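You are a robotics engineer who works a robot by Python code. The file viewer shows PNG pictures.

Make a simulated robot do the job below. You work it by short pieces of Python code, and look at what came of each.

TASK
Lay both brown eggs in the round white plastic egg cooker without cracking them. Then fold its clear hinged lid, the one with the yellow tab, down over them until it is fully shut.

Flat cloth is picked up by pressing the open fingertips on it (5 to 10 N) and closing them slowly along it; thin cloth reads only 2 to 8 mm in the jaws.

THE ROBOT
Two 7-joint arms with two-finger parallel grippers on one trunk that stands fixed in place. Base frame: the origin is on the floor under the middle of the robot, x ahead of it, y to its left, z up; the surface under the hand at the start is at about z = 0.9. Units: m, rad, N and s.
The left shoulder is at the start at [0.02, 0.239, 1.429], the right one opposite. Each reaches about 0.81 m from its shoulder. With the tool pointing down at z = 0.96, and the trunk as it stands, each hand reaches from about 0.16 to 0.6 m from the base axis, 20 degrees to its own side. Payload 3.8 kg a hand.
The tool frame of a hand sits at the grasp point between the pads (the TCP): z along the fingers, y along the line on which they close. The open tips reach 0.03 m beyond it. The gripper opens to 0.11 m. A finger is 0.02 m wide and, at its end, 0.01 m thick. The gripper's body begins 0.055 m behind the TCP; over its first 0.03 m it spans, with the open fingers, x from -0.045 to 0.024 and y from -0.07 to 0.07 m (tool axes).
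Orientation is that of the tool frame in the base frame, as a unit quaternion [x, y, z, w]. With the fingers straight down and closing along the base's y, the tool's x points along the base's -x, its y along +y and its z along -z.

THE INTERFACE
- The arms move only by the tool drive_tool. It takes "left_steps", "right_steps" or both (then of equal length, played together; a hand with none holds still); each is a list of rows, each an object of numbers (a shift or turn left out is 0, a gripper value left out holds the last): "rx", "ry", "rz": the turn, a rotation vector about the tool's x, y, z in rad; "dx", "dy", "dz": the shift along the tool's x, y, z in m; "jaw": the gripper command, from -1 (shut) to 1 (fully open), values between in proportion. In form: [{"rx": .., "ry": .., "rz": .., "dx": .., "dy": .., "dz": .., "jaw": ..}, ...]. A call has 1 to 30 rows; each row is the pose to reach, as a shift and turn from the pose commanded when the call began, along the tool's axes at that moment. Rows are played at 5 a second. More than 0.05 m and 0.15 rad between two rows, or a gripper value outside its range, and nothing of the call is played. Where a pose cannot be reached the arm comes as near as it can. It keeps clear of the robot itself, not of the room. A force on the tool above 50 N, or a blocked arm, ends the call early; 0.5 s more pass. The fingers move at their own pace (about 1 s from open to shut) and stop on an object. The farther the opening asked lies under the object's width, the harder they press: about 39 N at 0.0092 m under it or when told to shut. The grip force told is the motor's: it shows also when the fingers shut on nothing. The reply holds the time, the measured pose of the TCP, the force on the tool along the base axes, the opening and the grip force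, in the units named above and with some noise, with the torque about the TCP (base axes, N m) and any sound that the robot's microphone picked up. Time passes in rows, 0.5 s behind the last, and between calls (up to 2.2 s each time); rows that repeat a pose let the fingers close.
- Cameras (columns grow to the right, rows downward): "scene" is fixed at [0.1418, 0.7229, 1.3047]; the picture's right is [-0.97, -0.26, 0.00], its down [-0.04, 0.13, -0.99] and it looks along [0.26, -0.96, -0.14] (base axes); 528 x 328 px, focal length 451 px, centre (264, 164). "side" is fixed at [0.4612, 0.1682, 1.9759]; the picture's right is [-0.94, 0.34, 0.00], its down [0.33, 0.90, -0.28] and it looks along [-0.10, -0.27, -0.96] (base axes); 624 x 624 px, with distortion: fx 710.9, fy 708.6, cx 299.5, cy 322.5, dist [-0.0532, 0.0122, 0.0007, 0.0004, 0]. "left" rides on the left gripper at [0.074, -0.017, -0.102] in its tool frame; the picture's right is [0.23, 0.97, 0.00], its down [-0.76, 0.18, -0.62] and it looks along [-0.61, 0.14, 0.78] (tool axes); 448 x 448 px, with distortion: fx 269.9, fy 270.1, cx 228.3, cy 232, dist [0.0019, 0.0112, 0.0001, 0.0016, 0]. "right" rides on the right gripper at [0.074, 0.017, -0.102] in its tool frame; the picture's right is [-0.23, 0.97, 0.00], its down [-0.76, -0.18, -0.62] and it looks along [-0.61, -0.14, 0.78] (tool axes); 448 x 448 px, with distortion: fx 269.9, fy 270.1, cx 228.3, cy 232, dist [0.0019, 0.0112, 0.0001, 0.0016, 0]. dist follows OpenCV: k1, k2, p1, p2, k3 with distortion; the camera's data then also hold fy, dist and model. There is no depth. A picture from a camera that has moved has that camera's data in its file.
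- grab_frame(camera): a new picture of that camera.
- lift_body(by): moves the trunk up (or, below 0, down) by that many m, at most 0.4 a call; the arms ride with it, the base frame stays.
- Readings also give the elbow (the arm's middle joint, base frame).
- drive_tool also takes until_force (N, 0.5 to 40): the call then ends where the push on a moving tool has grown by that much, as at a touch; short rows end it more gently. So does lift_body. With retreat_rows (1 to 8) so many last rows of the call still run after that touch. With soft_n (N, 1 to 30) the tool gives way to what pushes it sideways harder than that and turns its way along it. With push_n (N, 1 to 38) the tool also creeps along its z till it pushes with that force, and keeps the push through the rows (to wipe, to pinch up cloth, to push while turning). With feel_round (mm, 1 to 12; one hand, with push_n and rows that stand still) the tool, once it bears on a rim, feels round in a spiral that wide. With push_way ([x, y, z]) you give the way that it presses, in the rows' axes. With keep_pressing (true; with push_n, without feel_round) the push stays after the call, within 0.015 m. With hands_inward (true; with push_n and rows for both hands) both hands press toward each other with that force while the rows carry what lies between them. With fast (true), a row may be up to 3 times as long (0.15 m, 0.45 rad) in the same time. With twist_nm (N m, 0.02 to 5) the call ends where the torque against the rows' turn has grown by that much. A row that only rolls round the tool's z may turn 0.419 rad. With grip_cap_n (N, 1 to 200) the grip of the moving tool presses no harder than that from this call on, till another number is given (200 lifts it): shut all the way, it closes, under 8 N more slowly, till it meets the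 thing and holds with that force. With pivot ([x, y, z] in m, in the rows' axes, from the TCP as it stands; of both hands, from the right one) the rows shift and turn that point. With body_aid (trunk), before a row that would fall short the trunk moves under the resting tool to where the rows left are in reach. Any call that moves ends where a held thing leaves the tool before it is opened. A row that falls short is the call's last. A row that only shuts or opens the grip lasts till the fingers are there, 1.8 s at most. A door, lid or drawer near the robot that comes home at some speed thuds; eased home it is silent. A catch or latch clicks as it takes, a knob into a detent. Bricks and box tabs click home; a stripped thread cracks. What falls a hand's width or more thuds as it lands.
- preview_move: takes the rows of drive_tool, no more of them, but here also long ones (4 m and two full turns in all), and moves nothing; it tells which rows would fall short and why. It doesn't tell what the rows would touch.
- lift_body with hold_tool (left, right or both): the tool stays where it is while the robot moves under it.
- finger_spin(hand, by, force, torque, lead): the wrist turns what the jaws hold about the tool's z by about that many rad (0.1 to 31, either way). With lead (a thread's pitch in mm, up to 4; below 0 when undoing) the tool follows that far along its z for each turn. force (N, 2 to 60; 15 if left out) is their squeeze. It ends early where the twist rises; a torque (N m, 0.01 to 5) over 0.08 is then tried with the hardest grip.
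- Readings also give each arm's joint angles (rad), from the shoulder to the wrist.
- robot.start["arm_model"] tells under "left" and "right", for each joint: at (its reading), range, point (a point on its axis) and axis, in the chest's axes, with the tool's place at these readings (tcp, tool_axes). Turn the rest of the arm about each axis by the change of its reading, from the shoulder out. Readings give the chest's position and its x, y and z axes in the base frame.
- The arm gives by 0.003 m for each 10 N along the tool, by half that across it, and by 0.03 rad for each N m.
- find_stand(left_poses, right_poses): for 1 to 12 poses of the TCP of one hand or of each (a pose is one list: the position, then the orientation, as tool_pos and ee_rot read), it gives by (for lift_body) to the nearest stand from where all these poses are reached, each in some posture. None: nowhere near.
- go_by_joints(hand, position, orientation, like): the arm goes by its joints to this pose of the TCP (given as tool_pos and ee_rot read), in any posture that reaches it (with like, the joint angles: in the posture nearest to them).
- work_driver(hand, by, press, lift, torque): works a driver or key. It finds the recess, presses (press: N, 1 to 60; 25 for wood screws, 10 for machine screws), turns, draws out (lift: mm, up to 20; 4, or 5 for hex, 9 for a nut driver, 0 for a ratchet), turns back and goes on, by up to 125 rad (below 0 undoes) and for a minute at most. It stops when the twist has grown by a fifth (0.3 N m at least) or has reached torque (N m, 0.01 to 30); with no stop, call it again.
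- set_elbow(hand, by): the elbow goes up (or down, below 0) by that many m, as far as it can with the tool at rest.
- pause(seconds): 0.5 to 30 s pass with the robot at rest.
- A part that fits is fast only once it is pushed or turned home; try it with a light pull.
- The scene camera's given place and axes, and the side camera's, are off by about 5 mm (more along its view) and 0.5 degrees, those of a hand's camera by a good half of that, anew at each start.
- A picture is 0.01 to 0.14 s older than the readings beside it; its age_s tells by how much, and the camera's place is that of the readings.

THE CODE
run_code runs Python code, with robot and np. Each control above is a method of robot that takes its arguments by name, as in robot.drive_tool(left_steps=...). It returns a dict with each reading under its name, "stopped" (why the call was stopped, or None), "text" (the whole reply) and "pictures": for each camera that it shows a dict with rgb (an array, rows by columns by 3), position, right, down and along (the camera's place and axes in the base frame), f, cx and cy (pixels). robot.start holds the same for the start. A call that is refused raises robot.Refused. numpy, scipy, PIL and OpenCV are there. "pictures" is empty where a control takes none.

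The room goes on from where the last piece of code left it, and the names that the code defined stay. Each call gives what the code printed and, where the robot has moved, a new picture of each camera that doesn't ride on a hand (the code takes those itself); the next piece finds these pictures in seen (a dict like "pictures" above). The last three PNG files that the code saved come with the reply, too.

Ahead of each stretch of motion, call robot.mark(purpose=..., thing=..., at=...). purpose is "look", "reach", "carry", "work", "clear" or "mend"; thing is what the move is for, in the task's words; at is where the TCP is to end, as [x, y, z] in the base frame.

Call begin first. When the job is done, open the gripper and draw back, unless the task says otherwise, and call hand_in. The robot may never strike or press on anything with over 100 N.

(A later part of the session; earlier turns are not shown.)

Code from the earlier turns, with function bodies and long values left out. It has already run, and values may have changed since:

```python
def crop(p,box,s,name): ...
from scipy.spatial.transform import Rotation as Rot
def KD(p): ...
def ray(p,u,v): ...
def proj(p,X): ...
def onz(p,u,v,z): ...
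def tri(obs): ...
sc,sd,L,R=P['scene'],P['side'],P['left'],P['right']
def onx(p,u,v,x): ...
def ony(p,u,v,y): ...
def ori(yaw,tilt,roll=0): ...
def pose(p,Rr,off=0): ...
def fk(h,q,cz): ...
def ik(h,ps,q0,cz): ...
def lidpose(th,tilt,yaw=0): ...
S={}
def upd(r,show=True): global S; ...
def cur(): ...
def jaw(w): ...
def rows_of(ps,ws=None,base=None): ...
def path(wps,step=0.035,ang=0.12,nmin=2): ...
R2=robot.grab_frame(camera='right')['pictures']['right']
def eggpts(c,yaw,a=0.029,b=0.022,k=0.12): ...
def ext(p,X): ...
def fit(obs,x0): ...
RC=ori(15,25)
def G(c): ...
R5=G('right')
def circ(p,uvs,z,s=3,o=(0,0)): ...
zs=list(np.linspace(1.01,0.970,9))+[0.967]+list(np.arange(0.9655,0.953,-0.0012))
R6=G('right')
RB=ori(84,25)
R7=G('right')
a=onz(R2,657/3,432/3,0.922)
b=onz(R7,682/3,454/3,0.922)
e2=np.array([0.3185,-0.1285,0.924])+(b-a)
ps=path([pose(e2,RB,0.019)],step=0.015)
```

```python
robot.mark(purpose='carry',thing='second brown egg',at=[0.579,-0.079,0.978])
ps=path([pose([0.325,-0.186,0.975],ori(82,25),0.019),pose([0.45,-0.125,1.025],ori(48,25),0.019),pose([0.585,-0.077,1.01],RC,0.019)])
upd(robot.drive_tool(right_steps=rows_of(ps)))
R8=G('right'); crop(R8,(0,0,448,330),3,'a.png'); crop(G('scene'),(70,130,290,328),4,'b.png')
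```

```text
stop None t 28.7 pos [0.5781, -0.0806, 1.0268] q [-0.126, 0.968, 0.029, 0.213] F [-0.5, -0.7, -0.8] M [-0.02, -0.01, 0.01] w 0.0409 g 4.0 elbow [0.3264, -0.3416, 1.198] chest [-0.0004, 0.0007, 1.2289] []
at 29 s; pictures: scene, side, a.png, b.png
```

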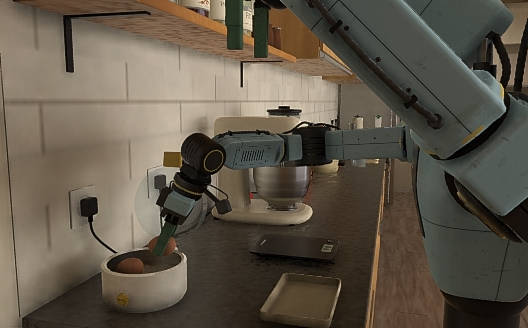

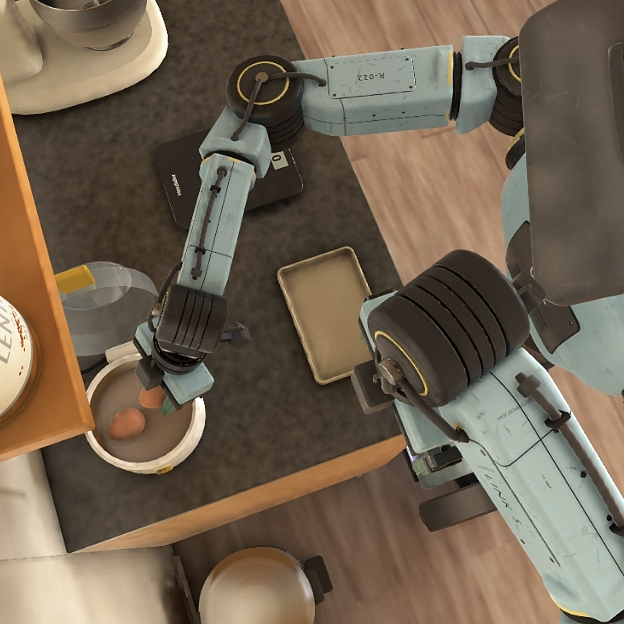

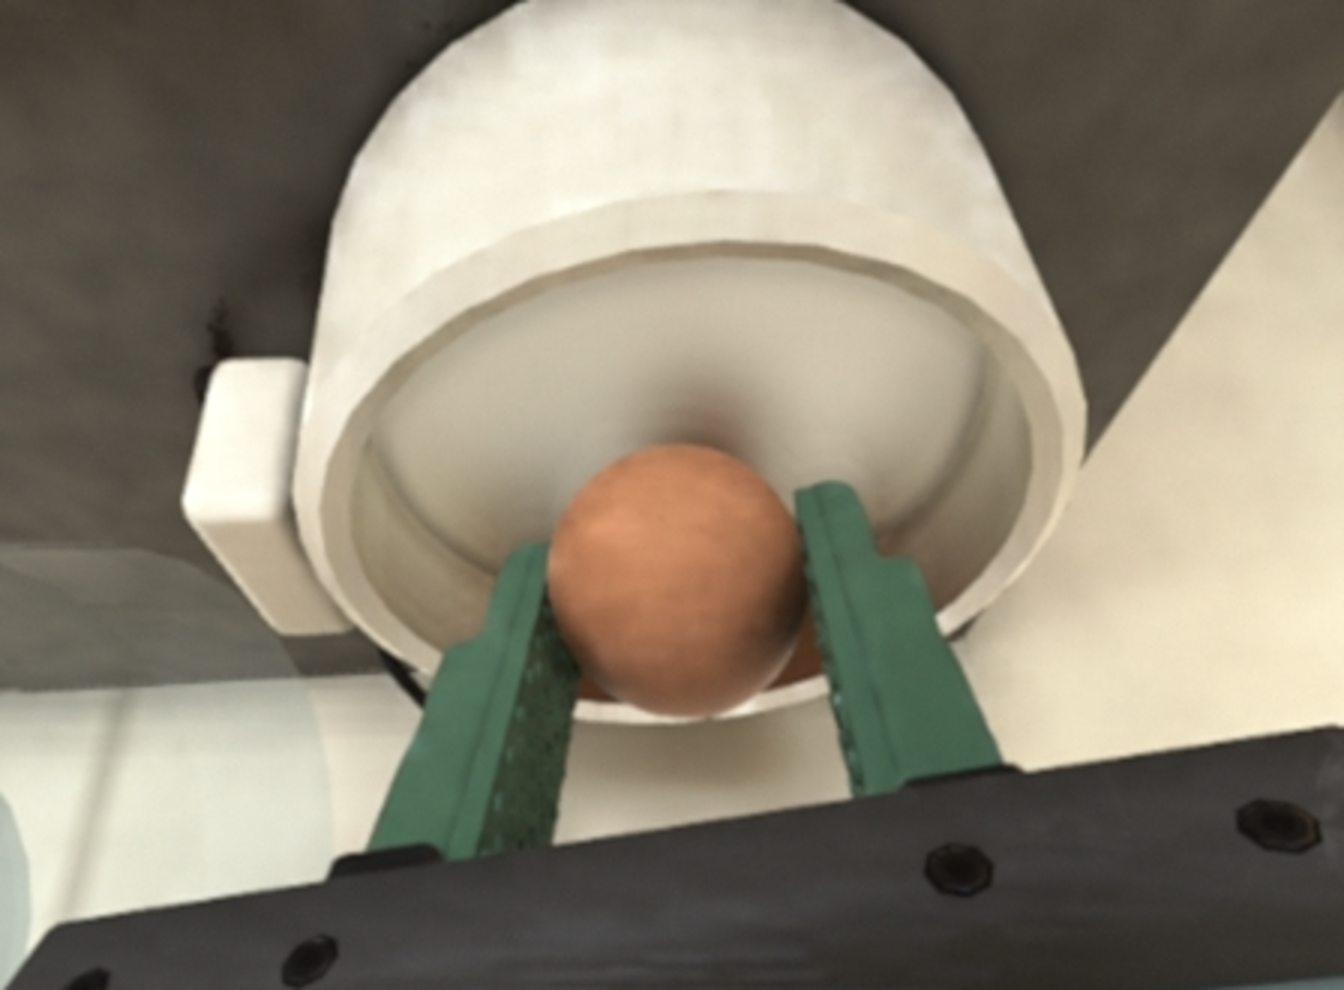

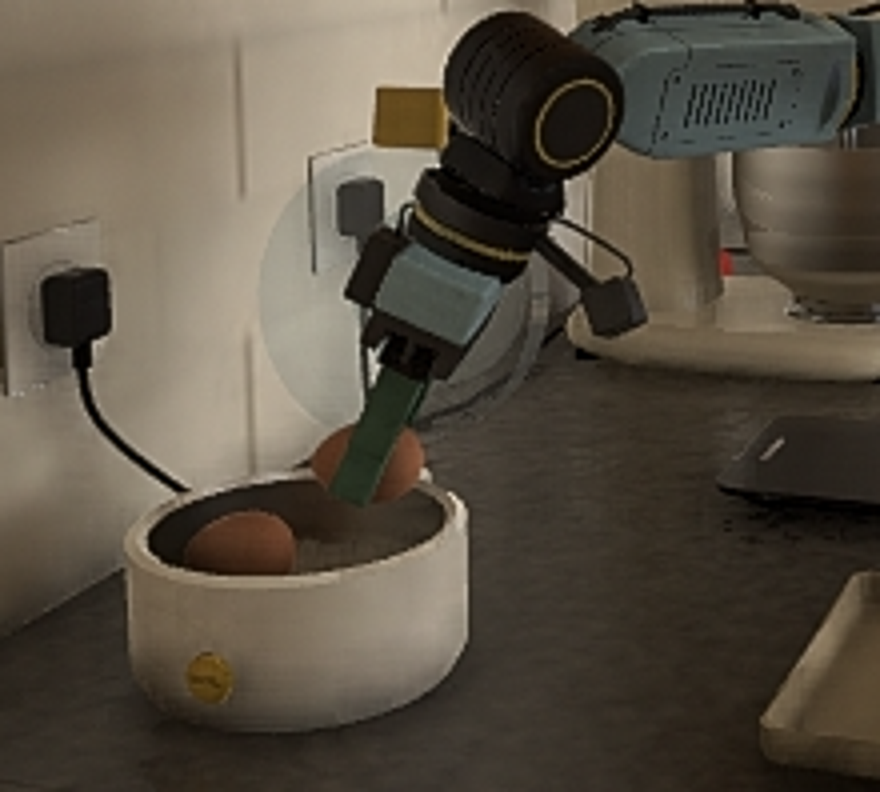

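```python
ri=[(322,500),(355,410),(450,320),(600,255),(720,240),(860,255),(975,310),(1045,390),(1060,470),(1020,555),(355,595),(420,655)]
for z in (0.97,0.975,0.98): print(z,circ(R8,ri,z))
print('hinge block',tri([(R5,35/3,443/3),(R8,280/3,632/3)]),[onz(R8,u/3,v/3,0.977) for u,v in [(186,515),(290,518),(280,632),(352,631)]])
zs=list(np.linspace(1.005,0.968,8))+[0.965]+list(np.arange(0.9635,0.953,-0.0012))
ps=[pose([0.585+0.001*min(1,i/5),-0.078,z],RC,0.019) for i,z in enumerate(zs)]
r=upd(robot.drive_tool(right_steps=rows_of(ps),until_force=2))
R9=G('right'); crop(R9,(0,0,448,330),3,'a.png'); crop(G('scene'),(70,130,290,328),4,'b.png')
```

```text
0.97 (array([ 0.6274, -0.0692]), np.float64(0.0828), np.float64(0.00064))
0.975 (array([ 0.6206, -0.0701]), np.float64(0.0793), np.float64(0.00061))
0.98 (array([ 0.6139, -0.071 ]), np.float64(0.0758), np.float64(0.00058))
hinge block (array([ 0.647 , -0.1746,  0.9704]), [array([ 0.3, -0.3]), array([-0.2,  0.2])]) [array([ 0.5942, -0.1709,  0.977 ]), array([ 0.5963, -0.1524,  0.977 ]), array([ 0.6366, -0.1696,  0.977 ]), array([ 0.6379, -0.1532,  0.977 ])]
stop stopped in row 16 (right hand): the force on the tool changed by as much as was asked; the commanded pose now lies on the row's line, as far along as the tool got t 32.4 pos [0.5784, -0.0802, 0.9768] q [-0.127, 0.968, 0.028, 0.214] F [-0.7, -0.8, 0.2] M [0.03, -0.01, 0.0] w 0.0409 g 3.9 elbow [0.3238, -0.3411, 1.1709] chest [-0.0005, 0.0008, 1.2289] []
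at 32 s; pictures: scene, side, a.png, b.png
```

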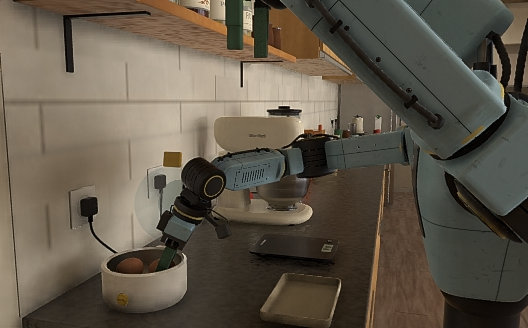

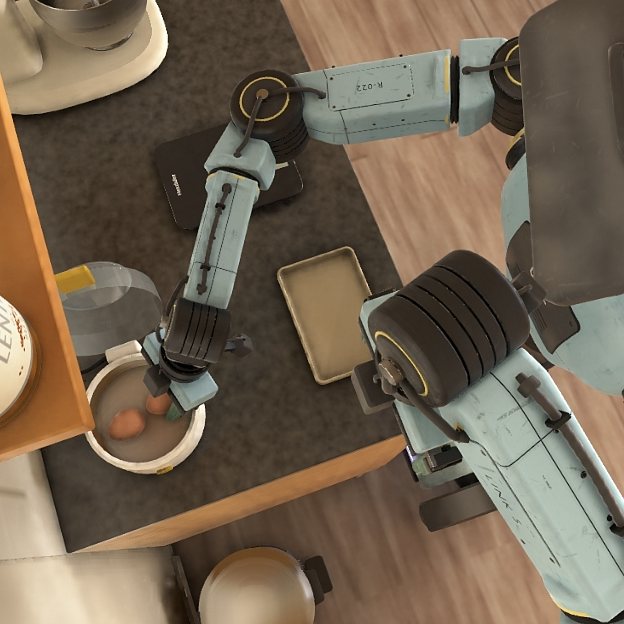

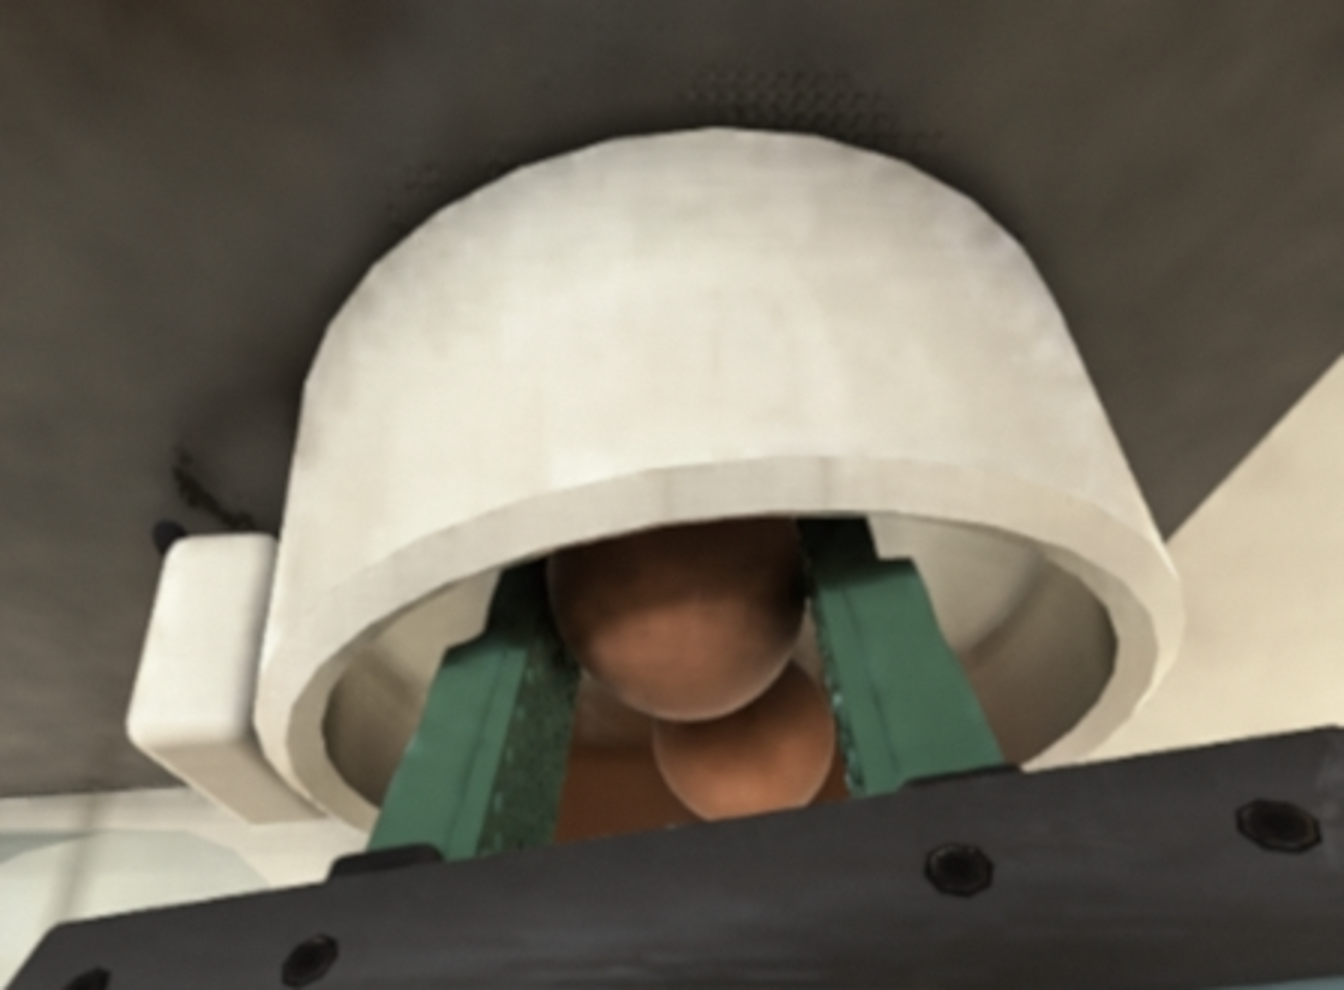

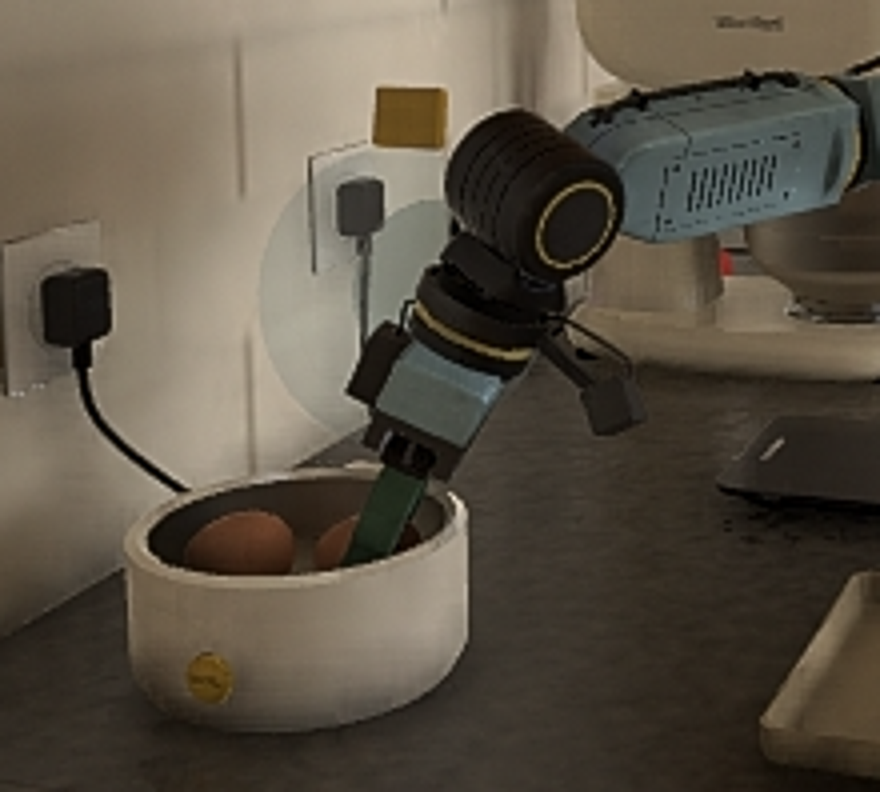

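```python
from scipy.spatial import cKDTree
H=np.array([0.618,-0.162,0.975]); CC=np.array([0.619,-0.069])
def box(x,y,z,d=0.005):
    g=[np.linspace(a,b,max(2,int((b-a)/d)+1)) for a,b in (x,y,z)]; return np.stack(np.meshgrid(*g),-1).reshape(-1,3)
def handpts(w):
    f=np.vstack([box((-.01,.01),(w/2,w/2+.011),(0.005,.03)),box((-.01,.01),(w/2,w/2+.016),(-.055,.005))]); f=np.vstack([f,f*[1,-1,1]])
    b=np.vstack([box((-.045,.03),(-.06,.06),(-.115,-.055),.01),box((-.045,.045),(-.045,.045),(-.23,-.115),.015),box((.055,.1),(-.005,.04),(-.13,-.085),.01)])
    return f,b
def lidpts(th):
    t=np.radians(th); er=np.array([0,np.cos(t),np.sin(t)]); en=np.array([0,-np.sin(t),np.cos(t)]); a=np.linspace(0,2*np.pi,120)[:,None]
    return np.vstack([H+er*(0.094+r*np.cos(a))+np.array([1,0,0])*r*np.sin(a)+en*h for r,h in [(.086,0),(.086,.01),(.086,.02),(.086,.035),(.07,.048),(.055,.06)]])
a=np.linspace(0,2*np.pi,120); pot=np.vstack([np.c_[CC[0]+r*np.cos(a),CC[1]+r*np.sin(a),0*a+z] for r,z in [(.076,.975),(.086,.975),(.086,.96),(.086,.94),(.086,.92)]])
def clear(ps,w,th):
    T=cKDTree(np.vstack([lidpts(th),pot])); Rr=Rot.from_quat(ps[3:]); X=[Rr.apply(x)+ps[:3] for x in handpts(w)]
    return [round(T.query(x)[0].min(),3) for x in X]+[round(X[1][:,2].min(),3)]
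def lidpose(th,tilt=75,off=0.02,rad=0.203,x=0.612):
    t=np.radians(th); p=H+rad*np.array([0,np.cos(t),np.sin(t)]); p[0]=x
    return pose(p,ori(0,tilt,th-90),off)
ps=path([pose([0.583,-0.077,1.015],RC,0.019),pose([0.545,-0.115,1.13],ori(8,50,5),0.019),lidpose(103,off=0.085)])
ws=[0.052]*4+list(np.linspace(0.052,0.036,len(ps)-4))
for p,w in zip(ps,ws): print(p[:3],np.array(clear(p,w,103)))
print(robot.preview_move(right_steps=rows_of(ps))['text'])
for th in (103,80,60,40,20,0): print(th,np.array(clear(np.array(lidpose(th)),0.018,th)))
print(robot.preview_move(right_steps=rows_of(list(ps)+[lidpose(th) for th in (103,90,75,60,45,30,15,0)]))['text'])
```

```text
[ 0.5782 -0.0796  0.9906] [0.013 0.023 1.025]
[ 0.5766 -0.0791  1.017 ] [0.023 0.031 1.052]
[ 0.5724 -0.0799  1.047 ] [0.044 0.036 1.08 ]
[ 0.5609 -0.0856  1.0764] [0.058 0.039 1.1  ]
[ 0.5462 -0.0954  1.1039] [0.052 0.051 1.111]
[ 0.5342 -0.1074  1.1277] [0.046 0.069 1.117]
[ 0.5305 -0.12    1.1459] [0.043 0.082 1.121]
[ 0.5303 -0.1355  1.1614] [0.032 0.09  1.124]
[ 0.5301 -0.1549  1.175 ] [0.025 0.096 1.125]
[ 0.5299 -0.1774  1.1861] [0.03  0.1   1.125]
[ 0.5299 -0.1973  1.1925] [0.039 0.102 1.123]
[ 0.5299 -0.2077  1.1948] [0.044 0.103 1.122]
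every row is in reach
103 [0.011 0.045 1.105]
80 [0.011 0.044 1.1  ]
60 [0.011 0.04  1.075]
40 [0.012 0.035 1.041]
20 [0.012 0.029 0.999]
0 [0.013 0.021 0.936]
every row is in reach
at 32 s; pictures: scene, side
```

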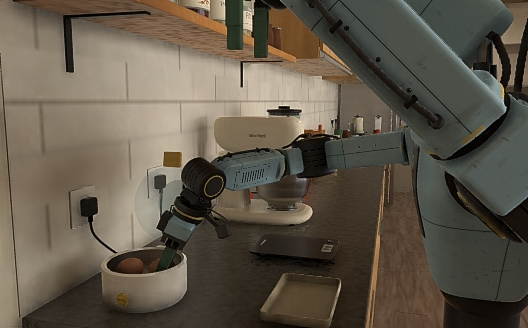

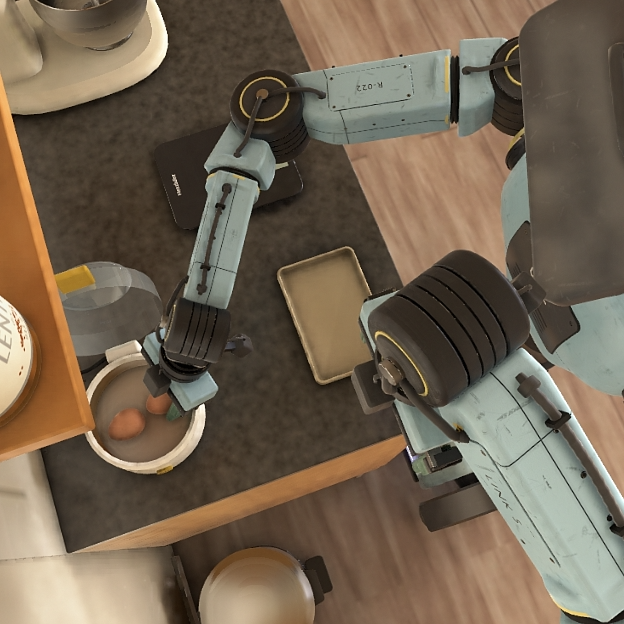

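```python
robot.mark(purpose='clear',thing='second brown egg',at=[0.578,-0.080,0.977])
upd(robot.drive_tool(right_steps=[{'jaw':jaw(0.052)}]))
robot.mark(purpose='reach',thing='yellow tab of the clear hinged lid',at=[float(v) for v in lidpose(103)[:3]])
upd(robot.drive_tool(right_steps=rows_of(ps,ws)))
R10=G('right'); crop(R10,(0,0,448,330),3,'a.png'); SC=G('scene'); SD=G('side'); crop(SC,(90,110,290,320),5,'b.png'); crop(SD,(30,210,280,490),4,'c.png')
```

```text
stop None t 33.0 pos [0.5784, -0.0802, 0.9768] q [-0.127, 0.968, 0.028, 0.214] F [-0.3, 0.9, -0.9] M [-0.02, 0.0, 0.02] w 0.0525 g 0.0 elbow [0.3238, -0.3411, 1.1709] chest [-0.0004, 0.0008, 1.2289] []
stop None t 35.8 pos [0.5295, -0.2086, 1.1928] q [0.087, 0.787, 0.069, 0.606] F [0.4, -0.2, 0.5] M [0.0, -0.03, -0.01] w 0.0361 g 0.1 elbow [0.2327, -0.4835, 1.207] chest [0.0004, -0.0004, 1.2305] []
at 36 s; pictures: scene, side, a.png, b.png, c.png
```

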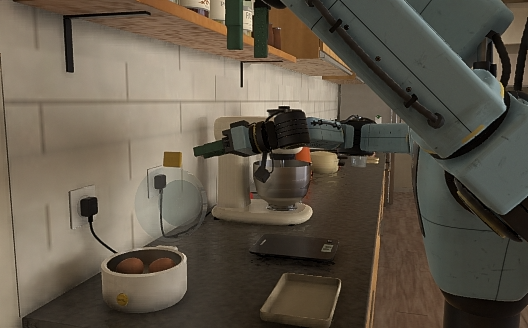

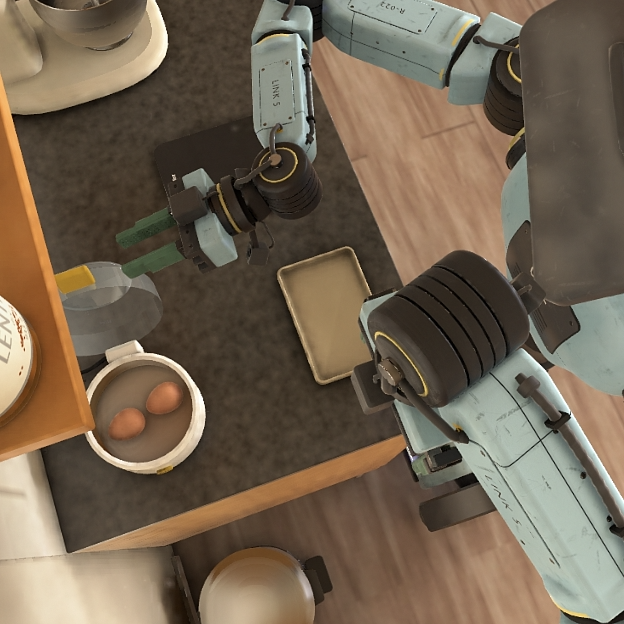

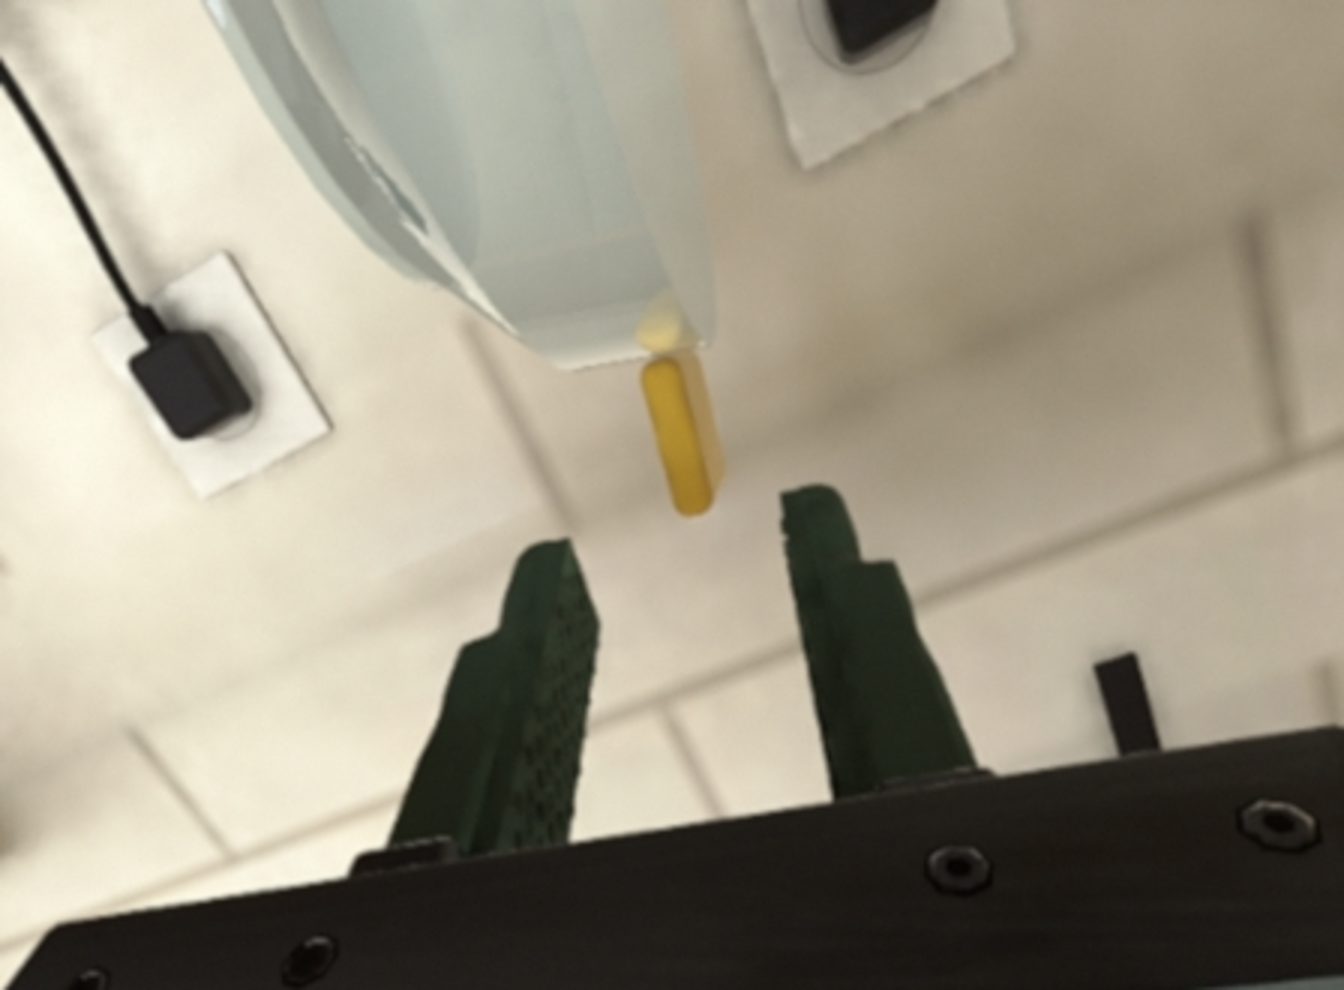

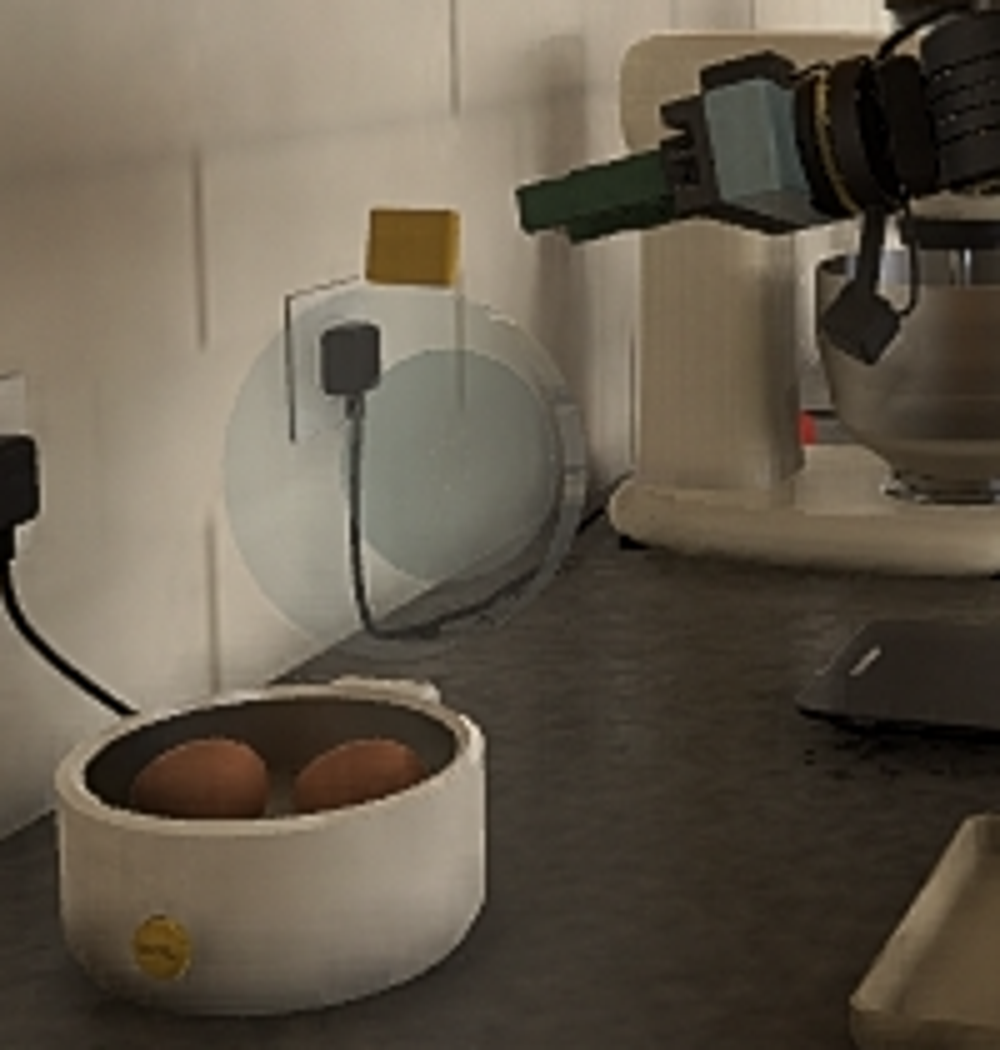

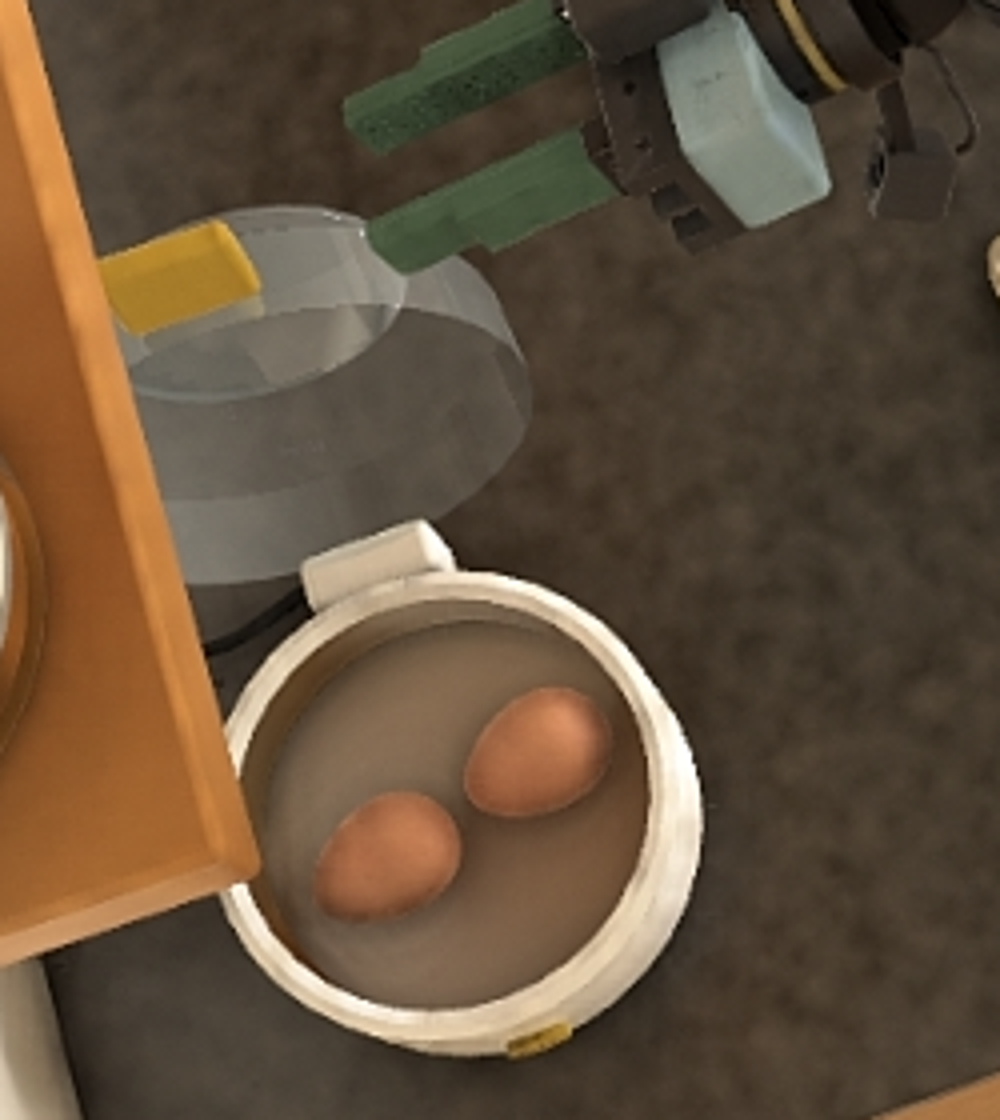

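```python
p0,r0=cur(); w=S['right_gripper_width']/2
def T(x): return p0+r0.apply(x)
dR=(np.array([[570,539],[600,625],[780,494]])/3-0.5-proj(R10,T([[0.01,-w,0.03],[-0.01,-w,0.03],[0.01,w,0.03]])));print(dR)
dD=(np.array([[381,154],[346,120],[408,274]])/4+[30,210]-0.5-proj(SD,T([[0.01,-w,0.03],[-0.01,-w,0.03],[0.008,w+0.01,0.03]])));print(dD)
dC=(np.array([[517,188],[525,232]])/5+[90,110]-0.5-proj(SC,T([[-0.01,w+0.008,0.03],[0.01,w+0.008,0.03]])));print(dC)
def tr(r,d,c):
    return tri([(R10,*(np.array(r)/3-0.5-dR.mean(0))),(SD,*(np.array(d)/4+[30,210]-0.5-dD.mean(0))),(SC,*(np.array(c)/5+[90,110]-0.5-dC.mean(0)))])
A=tr((695,515),(224,222),(459,209)); B=tr((658,358),(260,283),(455,287)); print(A,B)
d=A[0]-B[0]; print(np.degrees(np.arctan2(d[2],d[1])),np.linalg.norm(d))
m=(A[0]+B[0])/2-H; print(np.degrees(np.arctan2(m[2],m[1])),np.linalg.norm(m[1:]))
print([onx(R10,*(np.array(r)/3-0.5-dR.mean(0)),0.598) for r in [(695,515),(658,358),(660,445),(697,437)]])
print([onx(R10,*(np.array(r)/3-0.5-dR.mean(0)),0.605) for r in [(712,343),(565,370)]])
# hinge block end face
print(tri([(R8,186/3,512/3),(R9,129/3,735/3)]),tri([(R8,220/3,360/3),(R9,173/3,537/3)]))
print([onx(SC,*(np.array(c)/5+[90,110]-0.5-dC.mean(0)),0.618) for c in [(390,660),(385,682)]],[ony(SC,*(np.array(c)/5+[90,110]-0.5-dC.mean(0)),-0.164) for c in [(390,660),(385,682)]])
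```

```text
[[-0.3318 -2.4949]
 [-0.8796 -3.4007]
 [ 4.4308 -3.652 ]]
[[6.7237 1.7737]
 [6.7596 1.1923]
 [8.2024 2.3612]]
[[ 5.4604 -1.2902]
 [ 5.6135 -1.3099]]
(array([ 0.6043, -0.212 ,  1.186 ]), [array([-0.2,  1.1]), array([0.1, 0.2]), array([-0.1,  0.3])]) (array([ 0.6046, -0.2052,  1.151 ]), [array([-0.5,  1.4]), array([0.6, 0.1]), array([-0.4,  0.2])])
101.0176540673235 0.03563772601560478
103.5304440003859 0.19904859193699206
[array([ 0.598 , -0.2103,  1.1843]), array([ 0.598 , -0.2034,  1.1505]), array([ 0.598 , -0.2109,  1.1669]), array([ 0.598 , -0.2026,  1.1687])]
[array([ 0.605 , -0.1923,  1.1527]), array([ 0.605 , -0.2249,  1.1438])]
(array([ 0.6024, -0.1761,  0.969 ]), [array([0.1, 0. ]), array([-0.1, -0. ])]) (array([ 0.599 , -0.1745,  0.9283]), [array([-0.1, -0. ]), array([0.1, 0. ])])
[array([ 0.618 , -0.1595,  0.9883]), array([ 0.618 , -0.1542,  0.9798])] [array([ 0.6204, -0.164 ,  0.9867]), array([ 0.6233, -0.164 ,  0.9762])]
at 36 s; pictures: none, as the robot has not moved
```

```python
def lp(th,a=15,off=0.02,rad=0.201,x=0.617):
    t=np.radians(th); er=np.array([0,np.cos(t),np.sin(t)]); en=np.array([0,-np.sin(t),np.cos(t)])
    p=H+rad*er+0.0118*en; p[0]=x
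    return pose(p,Rot.from_euler('x',th-90,degrees=True)*ori(0,90-a),off)
aa=8
arc=[lp(th,aa) for th in (100,90,75,60,45,30,15,0,-2)]+[lp(0,aa,off=0.08)]
pv=robot.preview_move(right_steps=rows_of(arc))['text']; print(pv)
q=np.array(S['right_joint angles'])
for p,th in zip(arc,(100,90,75,60,45,30,15,0,0,0)):
    q,e=ik('right',np.array(p),q,1.23); pts=fk('right',q,1.23)[2]
    print(th,np.round(q,2),round(e,4),np.round(pts[3],2),np.round(pts[5],2),np.array(clear(np.array(p),0.008,th)))
if pv.startswith('every row'):
    ps=path([lp(100,aa)],step=0.02)
    upd(robot.drive_tool(right_steps=rows_of(ps,list(np.linspace(0.034,0.024,len(ps))))))
    crop(G('right'),(0,0,448,330),2,'a.png')
    upd(robot.drive_tool(right_steps=[{'jaw':-1}],grip_cap_n=3))
    crop(G('right'),(0,0,448,330),2,'b.png'); crop(G('scene'),(90,110,290,320),4,'c.png')
```

```text
every row is in reach
100 [ 1.37  0.86 -1.42  1.98  0.06 -1.09  1.62] 0.0 [ 0.25 -0.47  1.19] [ 0.41 -0.21  1.2 ] [0.01  0.032 1.087]
90 [ 1.43  0.76 -1.48  1.96  0.07 -1.2   1.48] 0.0 [ 0.27 -0.44  1.2 ] [ 0.41 -0.17  1.21] [0.01  0.032 1.092]
75 [ 1.49  0.59 -1.57  1.9   0.06 -1.34  1.29] 0.0 [ 0.3  -0.39  1.21] [ 0.41 -0.11  1.2 ] [0.01  0.032 1.08 ]
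60 [ 1.53  0.42 -1.67  1.8   0.04 -1.45  1.14] 0.0 [ 0.33 -0.34  1.21] [ 0.41 -0.06  1.18] [0.01  0.032 1.062]
45 [ 1.53  0.25 -1.78  1.67  0.03 -1.51  0.99] 0.0 [ 0.34 -0.29  1.21] [ 0.41 -0.01  1.15] [0.01  0.032 1.037]
30 [ 1.5   0.1  -1.9   1.52  0.01 -1.54  0.85] 0.0 [ 0.34 -0.24  1.2 ] [0.41 0.03 1.1 ] [0.01  0.032 1.009]
15 [ 1.45 -0.03 -2.02  1.34 -0.   -1.53  0.72] 0.0 [ 0.34 -0.2   1.18] [0.41 0.06 1.05] [0.01  0.032 0.975]
0 [ 1.36 -0.14 -2.14  1.15 -0.02 -1.5   0.58] 0.0 [ 0.33 -0.17  1.15] [0.41 0.07 0.99] [0.01  0.032 0.927]
0 [ 1.35 -0.15 -2.16  1.13 -0.03 -1.5   0.56] 0.0 [ 0.32 -0.17  1.14] [0.41 0.07 0.98] [0.01  0.032 0.918]
0 [ 1.37 -0.13 -2.14  1.38 -0.03 -1.71  0.58] 0.0 [ 0.33 -0.17  1.15] [0.35 0.08 0.99] [0.03  0.083 0.927]
stop None t 37.4 pos [0.5969, -0.2094, 1.1757] q [0.059, 0.753, 0.064, 0.652] F [-0.5, -1.1, 0.9] M [-0.01, 0.01, 0.0] w 0.0251 g 0.0 elbow [0.2516, -0.4651, 1.193] chest [-0.0014, -0.0006, 1.229] []
stop None t 38.8 pos [0.5956, -0.2083, 1.1757] q [0.057, 0.752, 0.066, 0.653] F [-2.0, 0.8, 0.3] M [0.01, -0.05, 0.18] w 0.0098 g 20.6 elbow [0.2453, -0.4666, 1.1916] chest [-0.0016, -0.0006, 1.229] []
at 39 s; pictures: scene, side, a.png, b.png, c.png
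```

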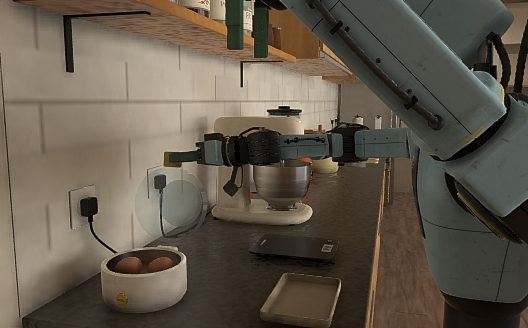

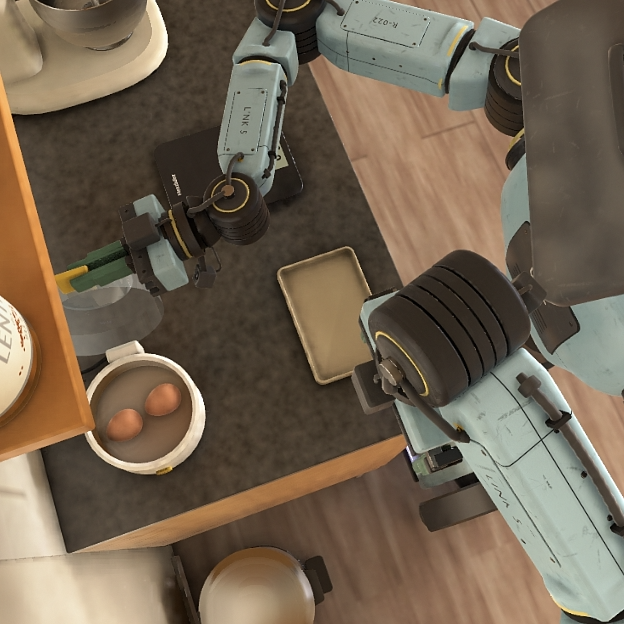

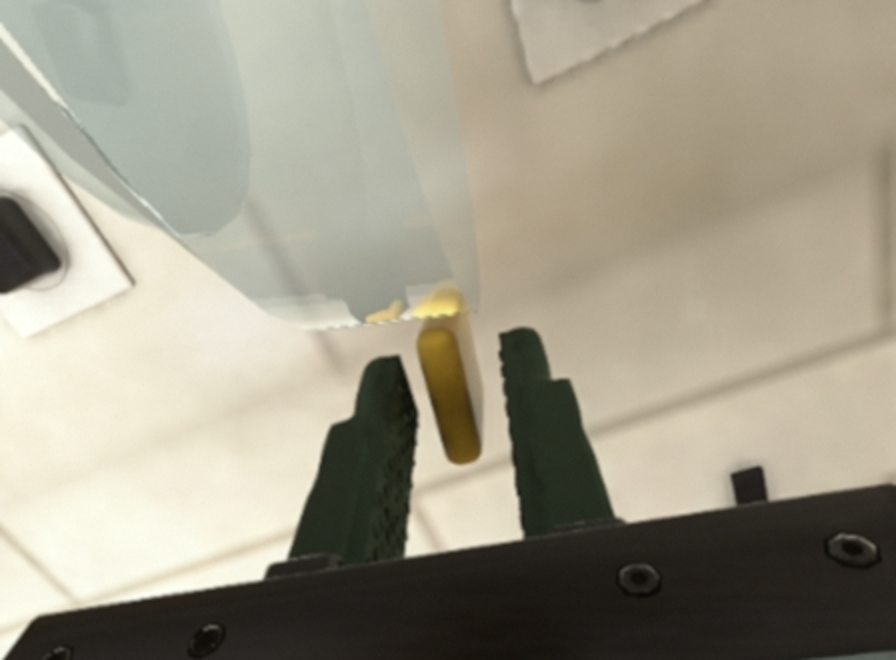

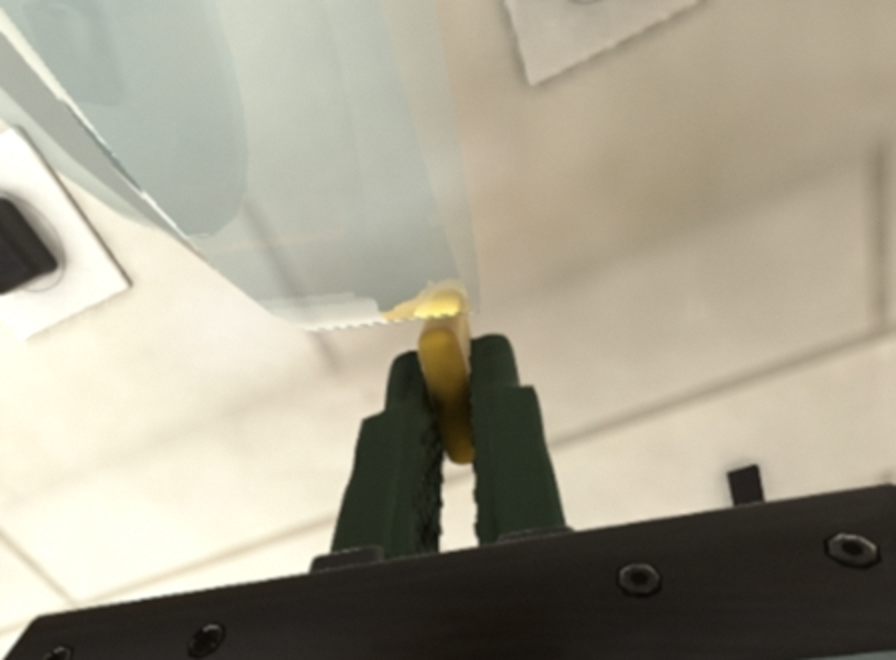

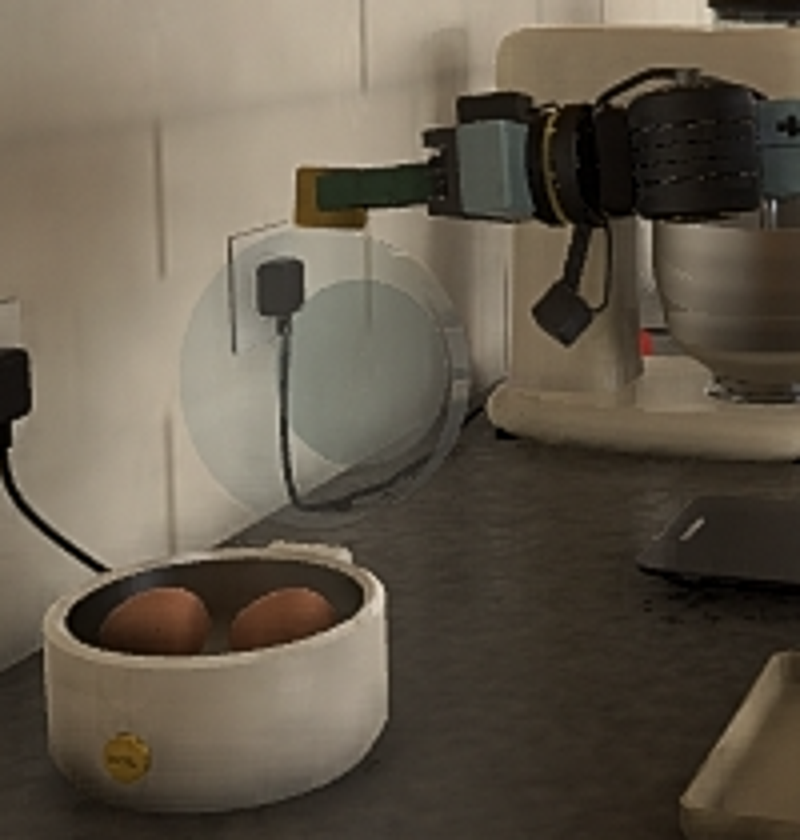

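```python
RZ=Rot.from_euler('z',1.0,degrees=True)
def lq(th,off=0.02):
    p=np.array(lp(th,aa,off=off,x=0.615)); return list(H+RZ.apply(p[:3]-H))+list((RZ*Rot.from_quat(p[3:])).as_quat())
robot.mark(purpose='work',thing='clear hinged lid with the yellow tab',at=[float(v) for v in lq(0)[:3]])
ths=[99.8,98.5,96,92.5,88.5,84,79,74,69,64,59,54,50,47,45]
upd(robot.drive_tool(right_steps=rows_of([lq(t) for t in ths],[0.0135]*len(ths))))
print(lq(45))
crop(G('right'),(0,0,448,330),2,'a.png'); crop(G('scene'),(70,110,290,328),4,'b.png'); crop(G('side'),(30,230,280,500),3,'c.png')
```

```text
stop None t 42.2 pos [0.5961, -0.0243, 1.1272] q [-0.254, 0.696, -0.286, 0.608] F [0.4, 0.5, -0.5] M [0.01, 0.0, 0.0] w 0.014 g 0.0 elbow [0.3393, -0.2933, 1.2065] chest [-0.0013, -0.0006, 1.2288] []
[np.float64(0.5928288988142262), np.float64(-0.026665876376387426), np.float64(1.1274405279054498), np.float64(-0.2571380318897136), np.float64(0.6950432751129212), np.float64(-0.28351453200228116), np.float64(0.6086167828935679)]
at 42 s; pictures: scene, side, a.png, b.png, c.png
```

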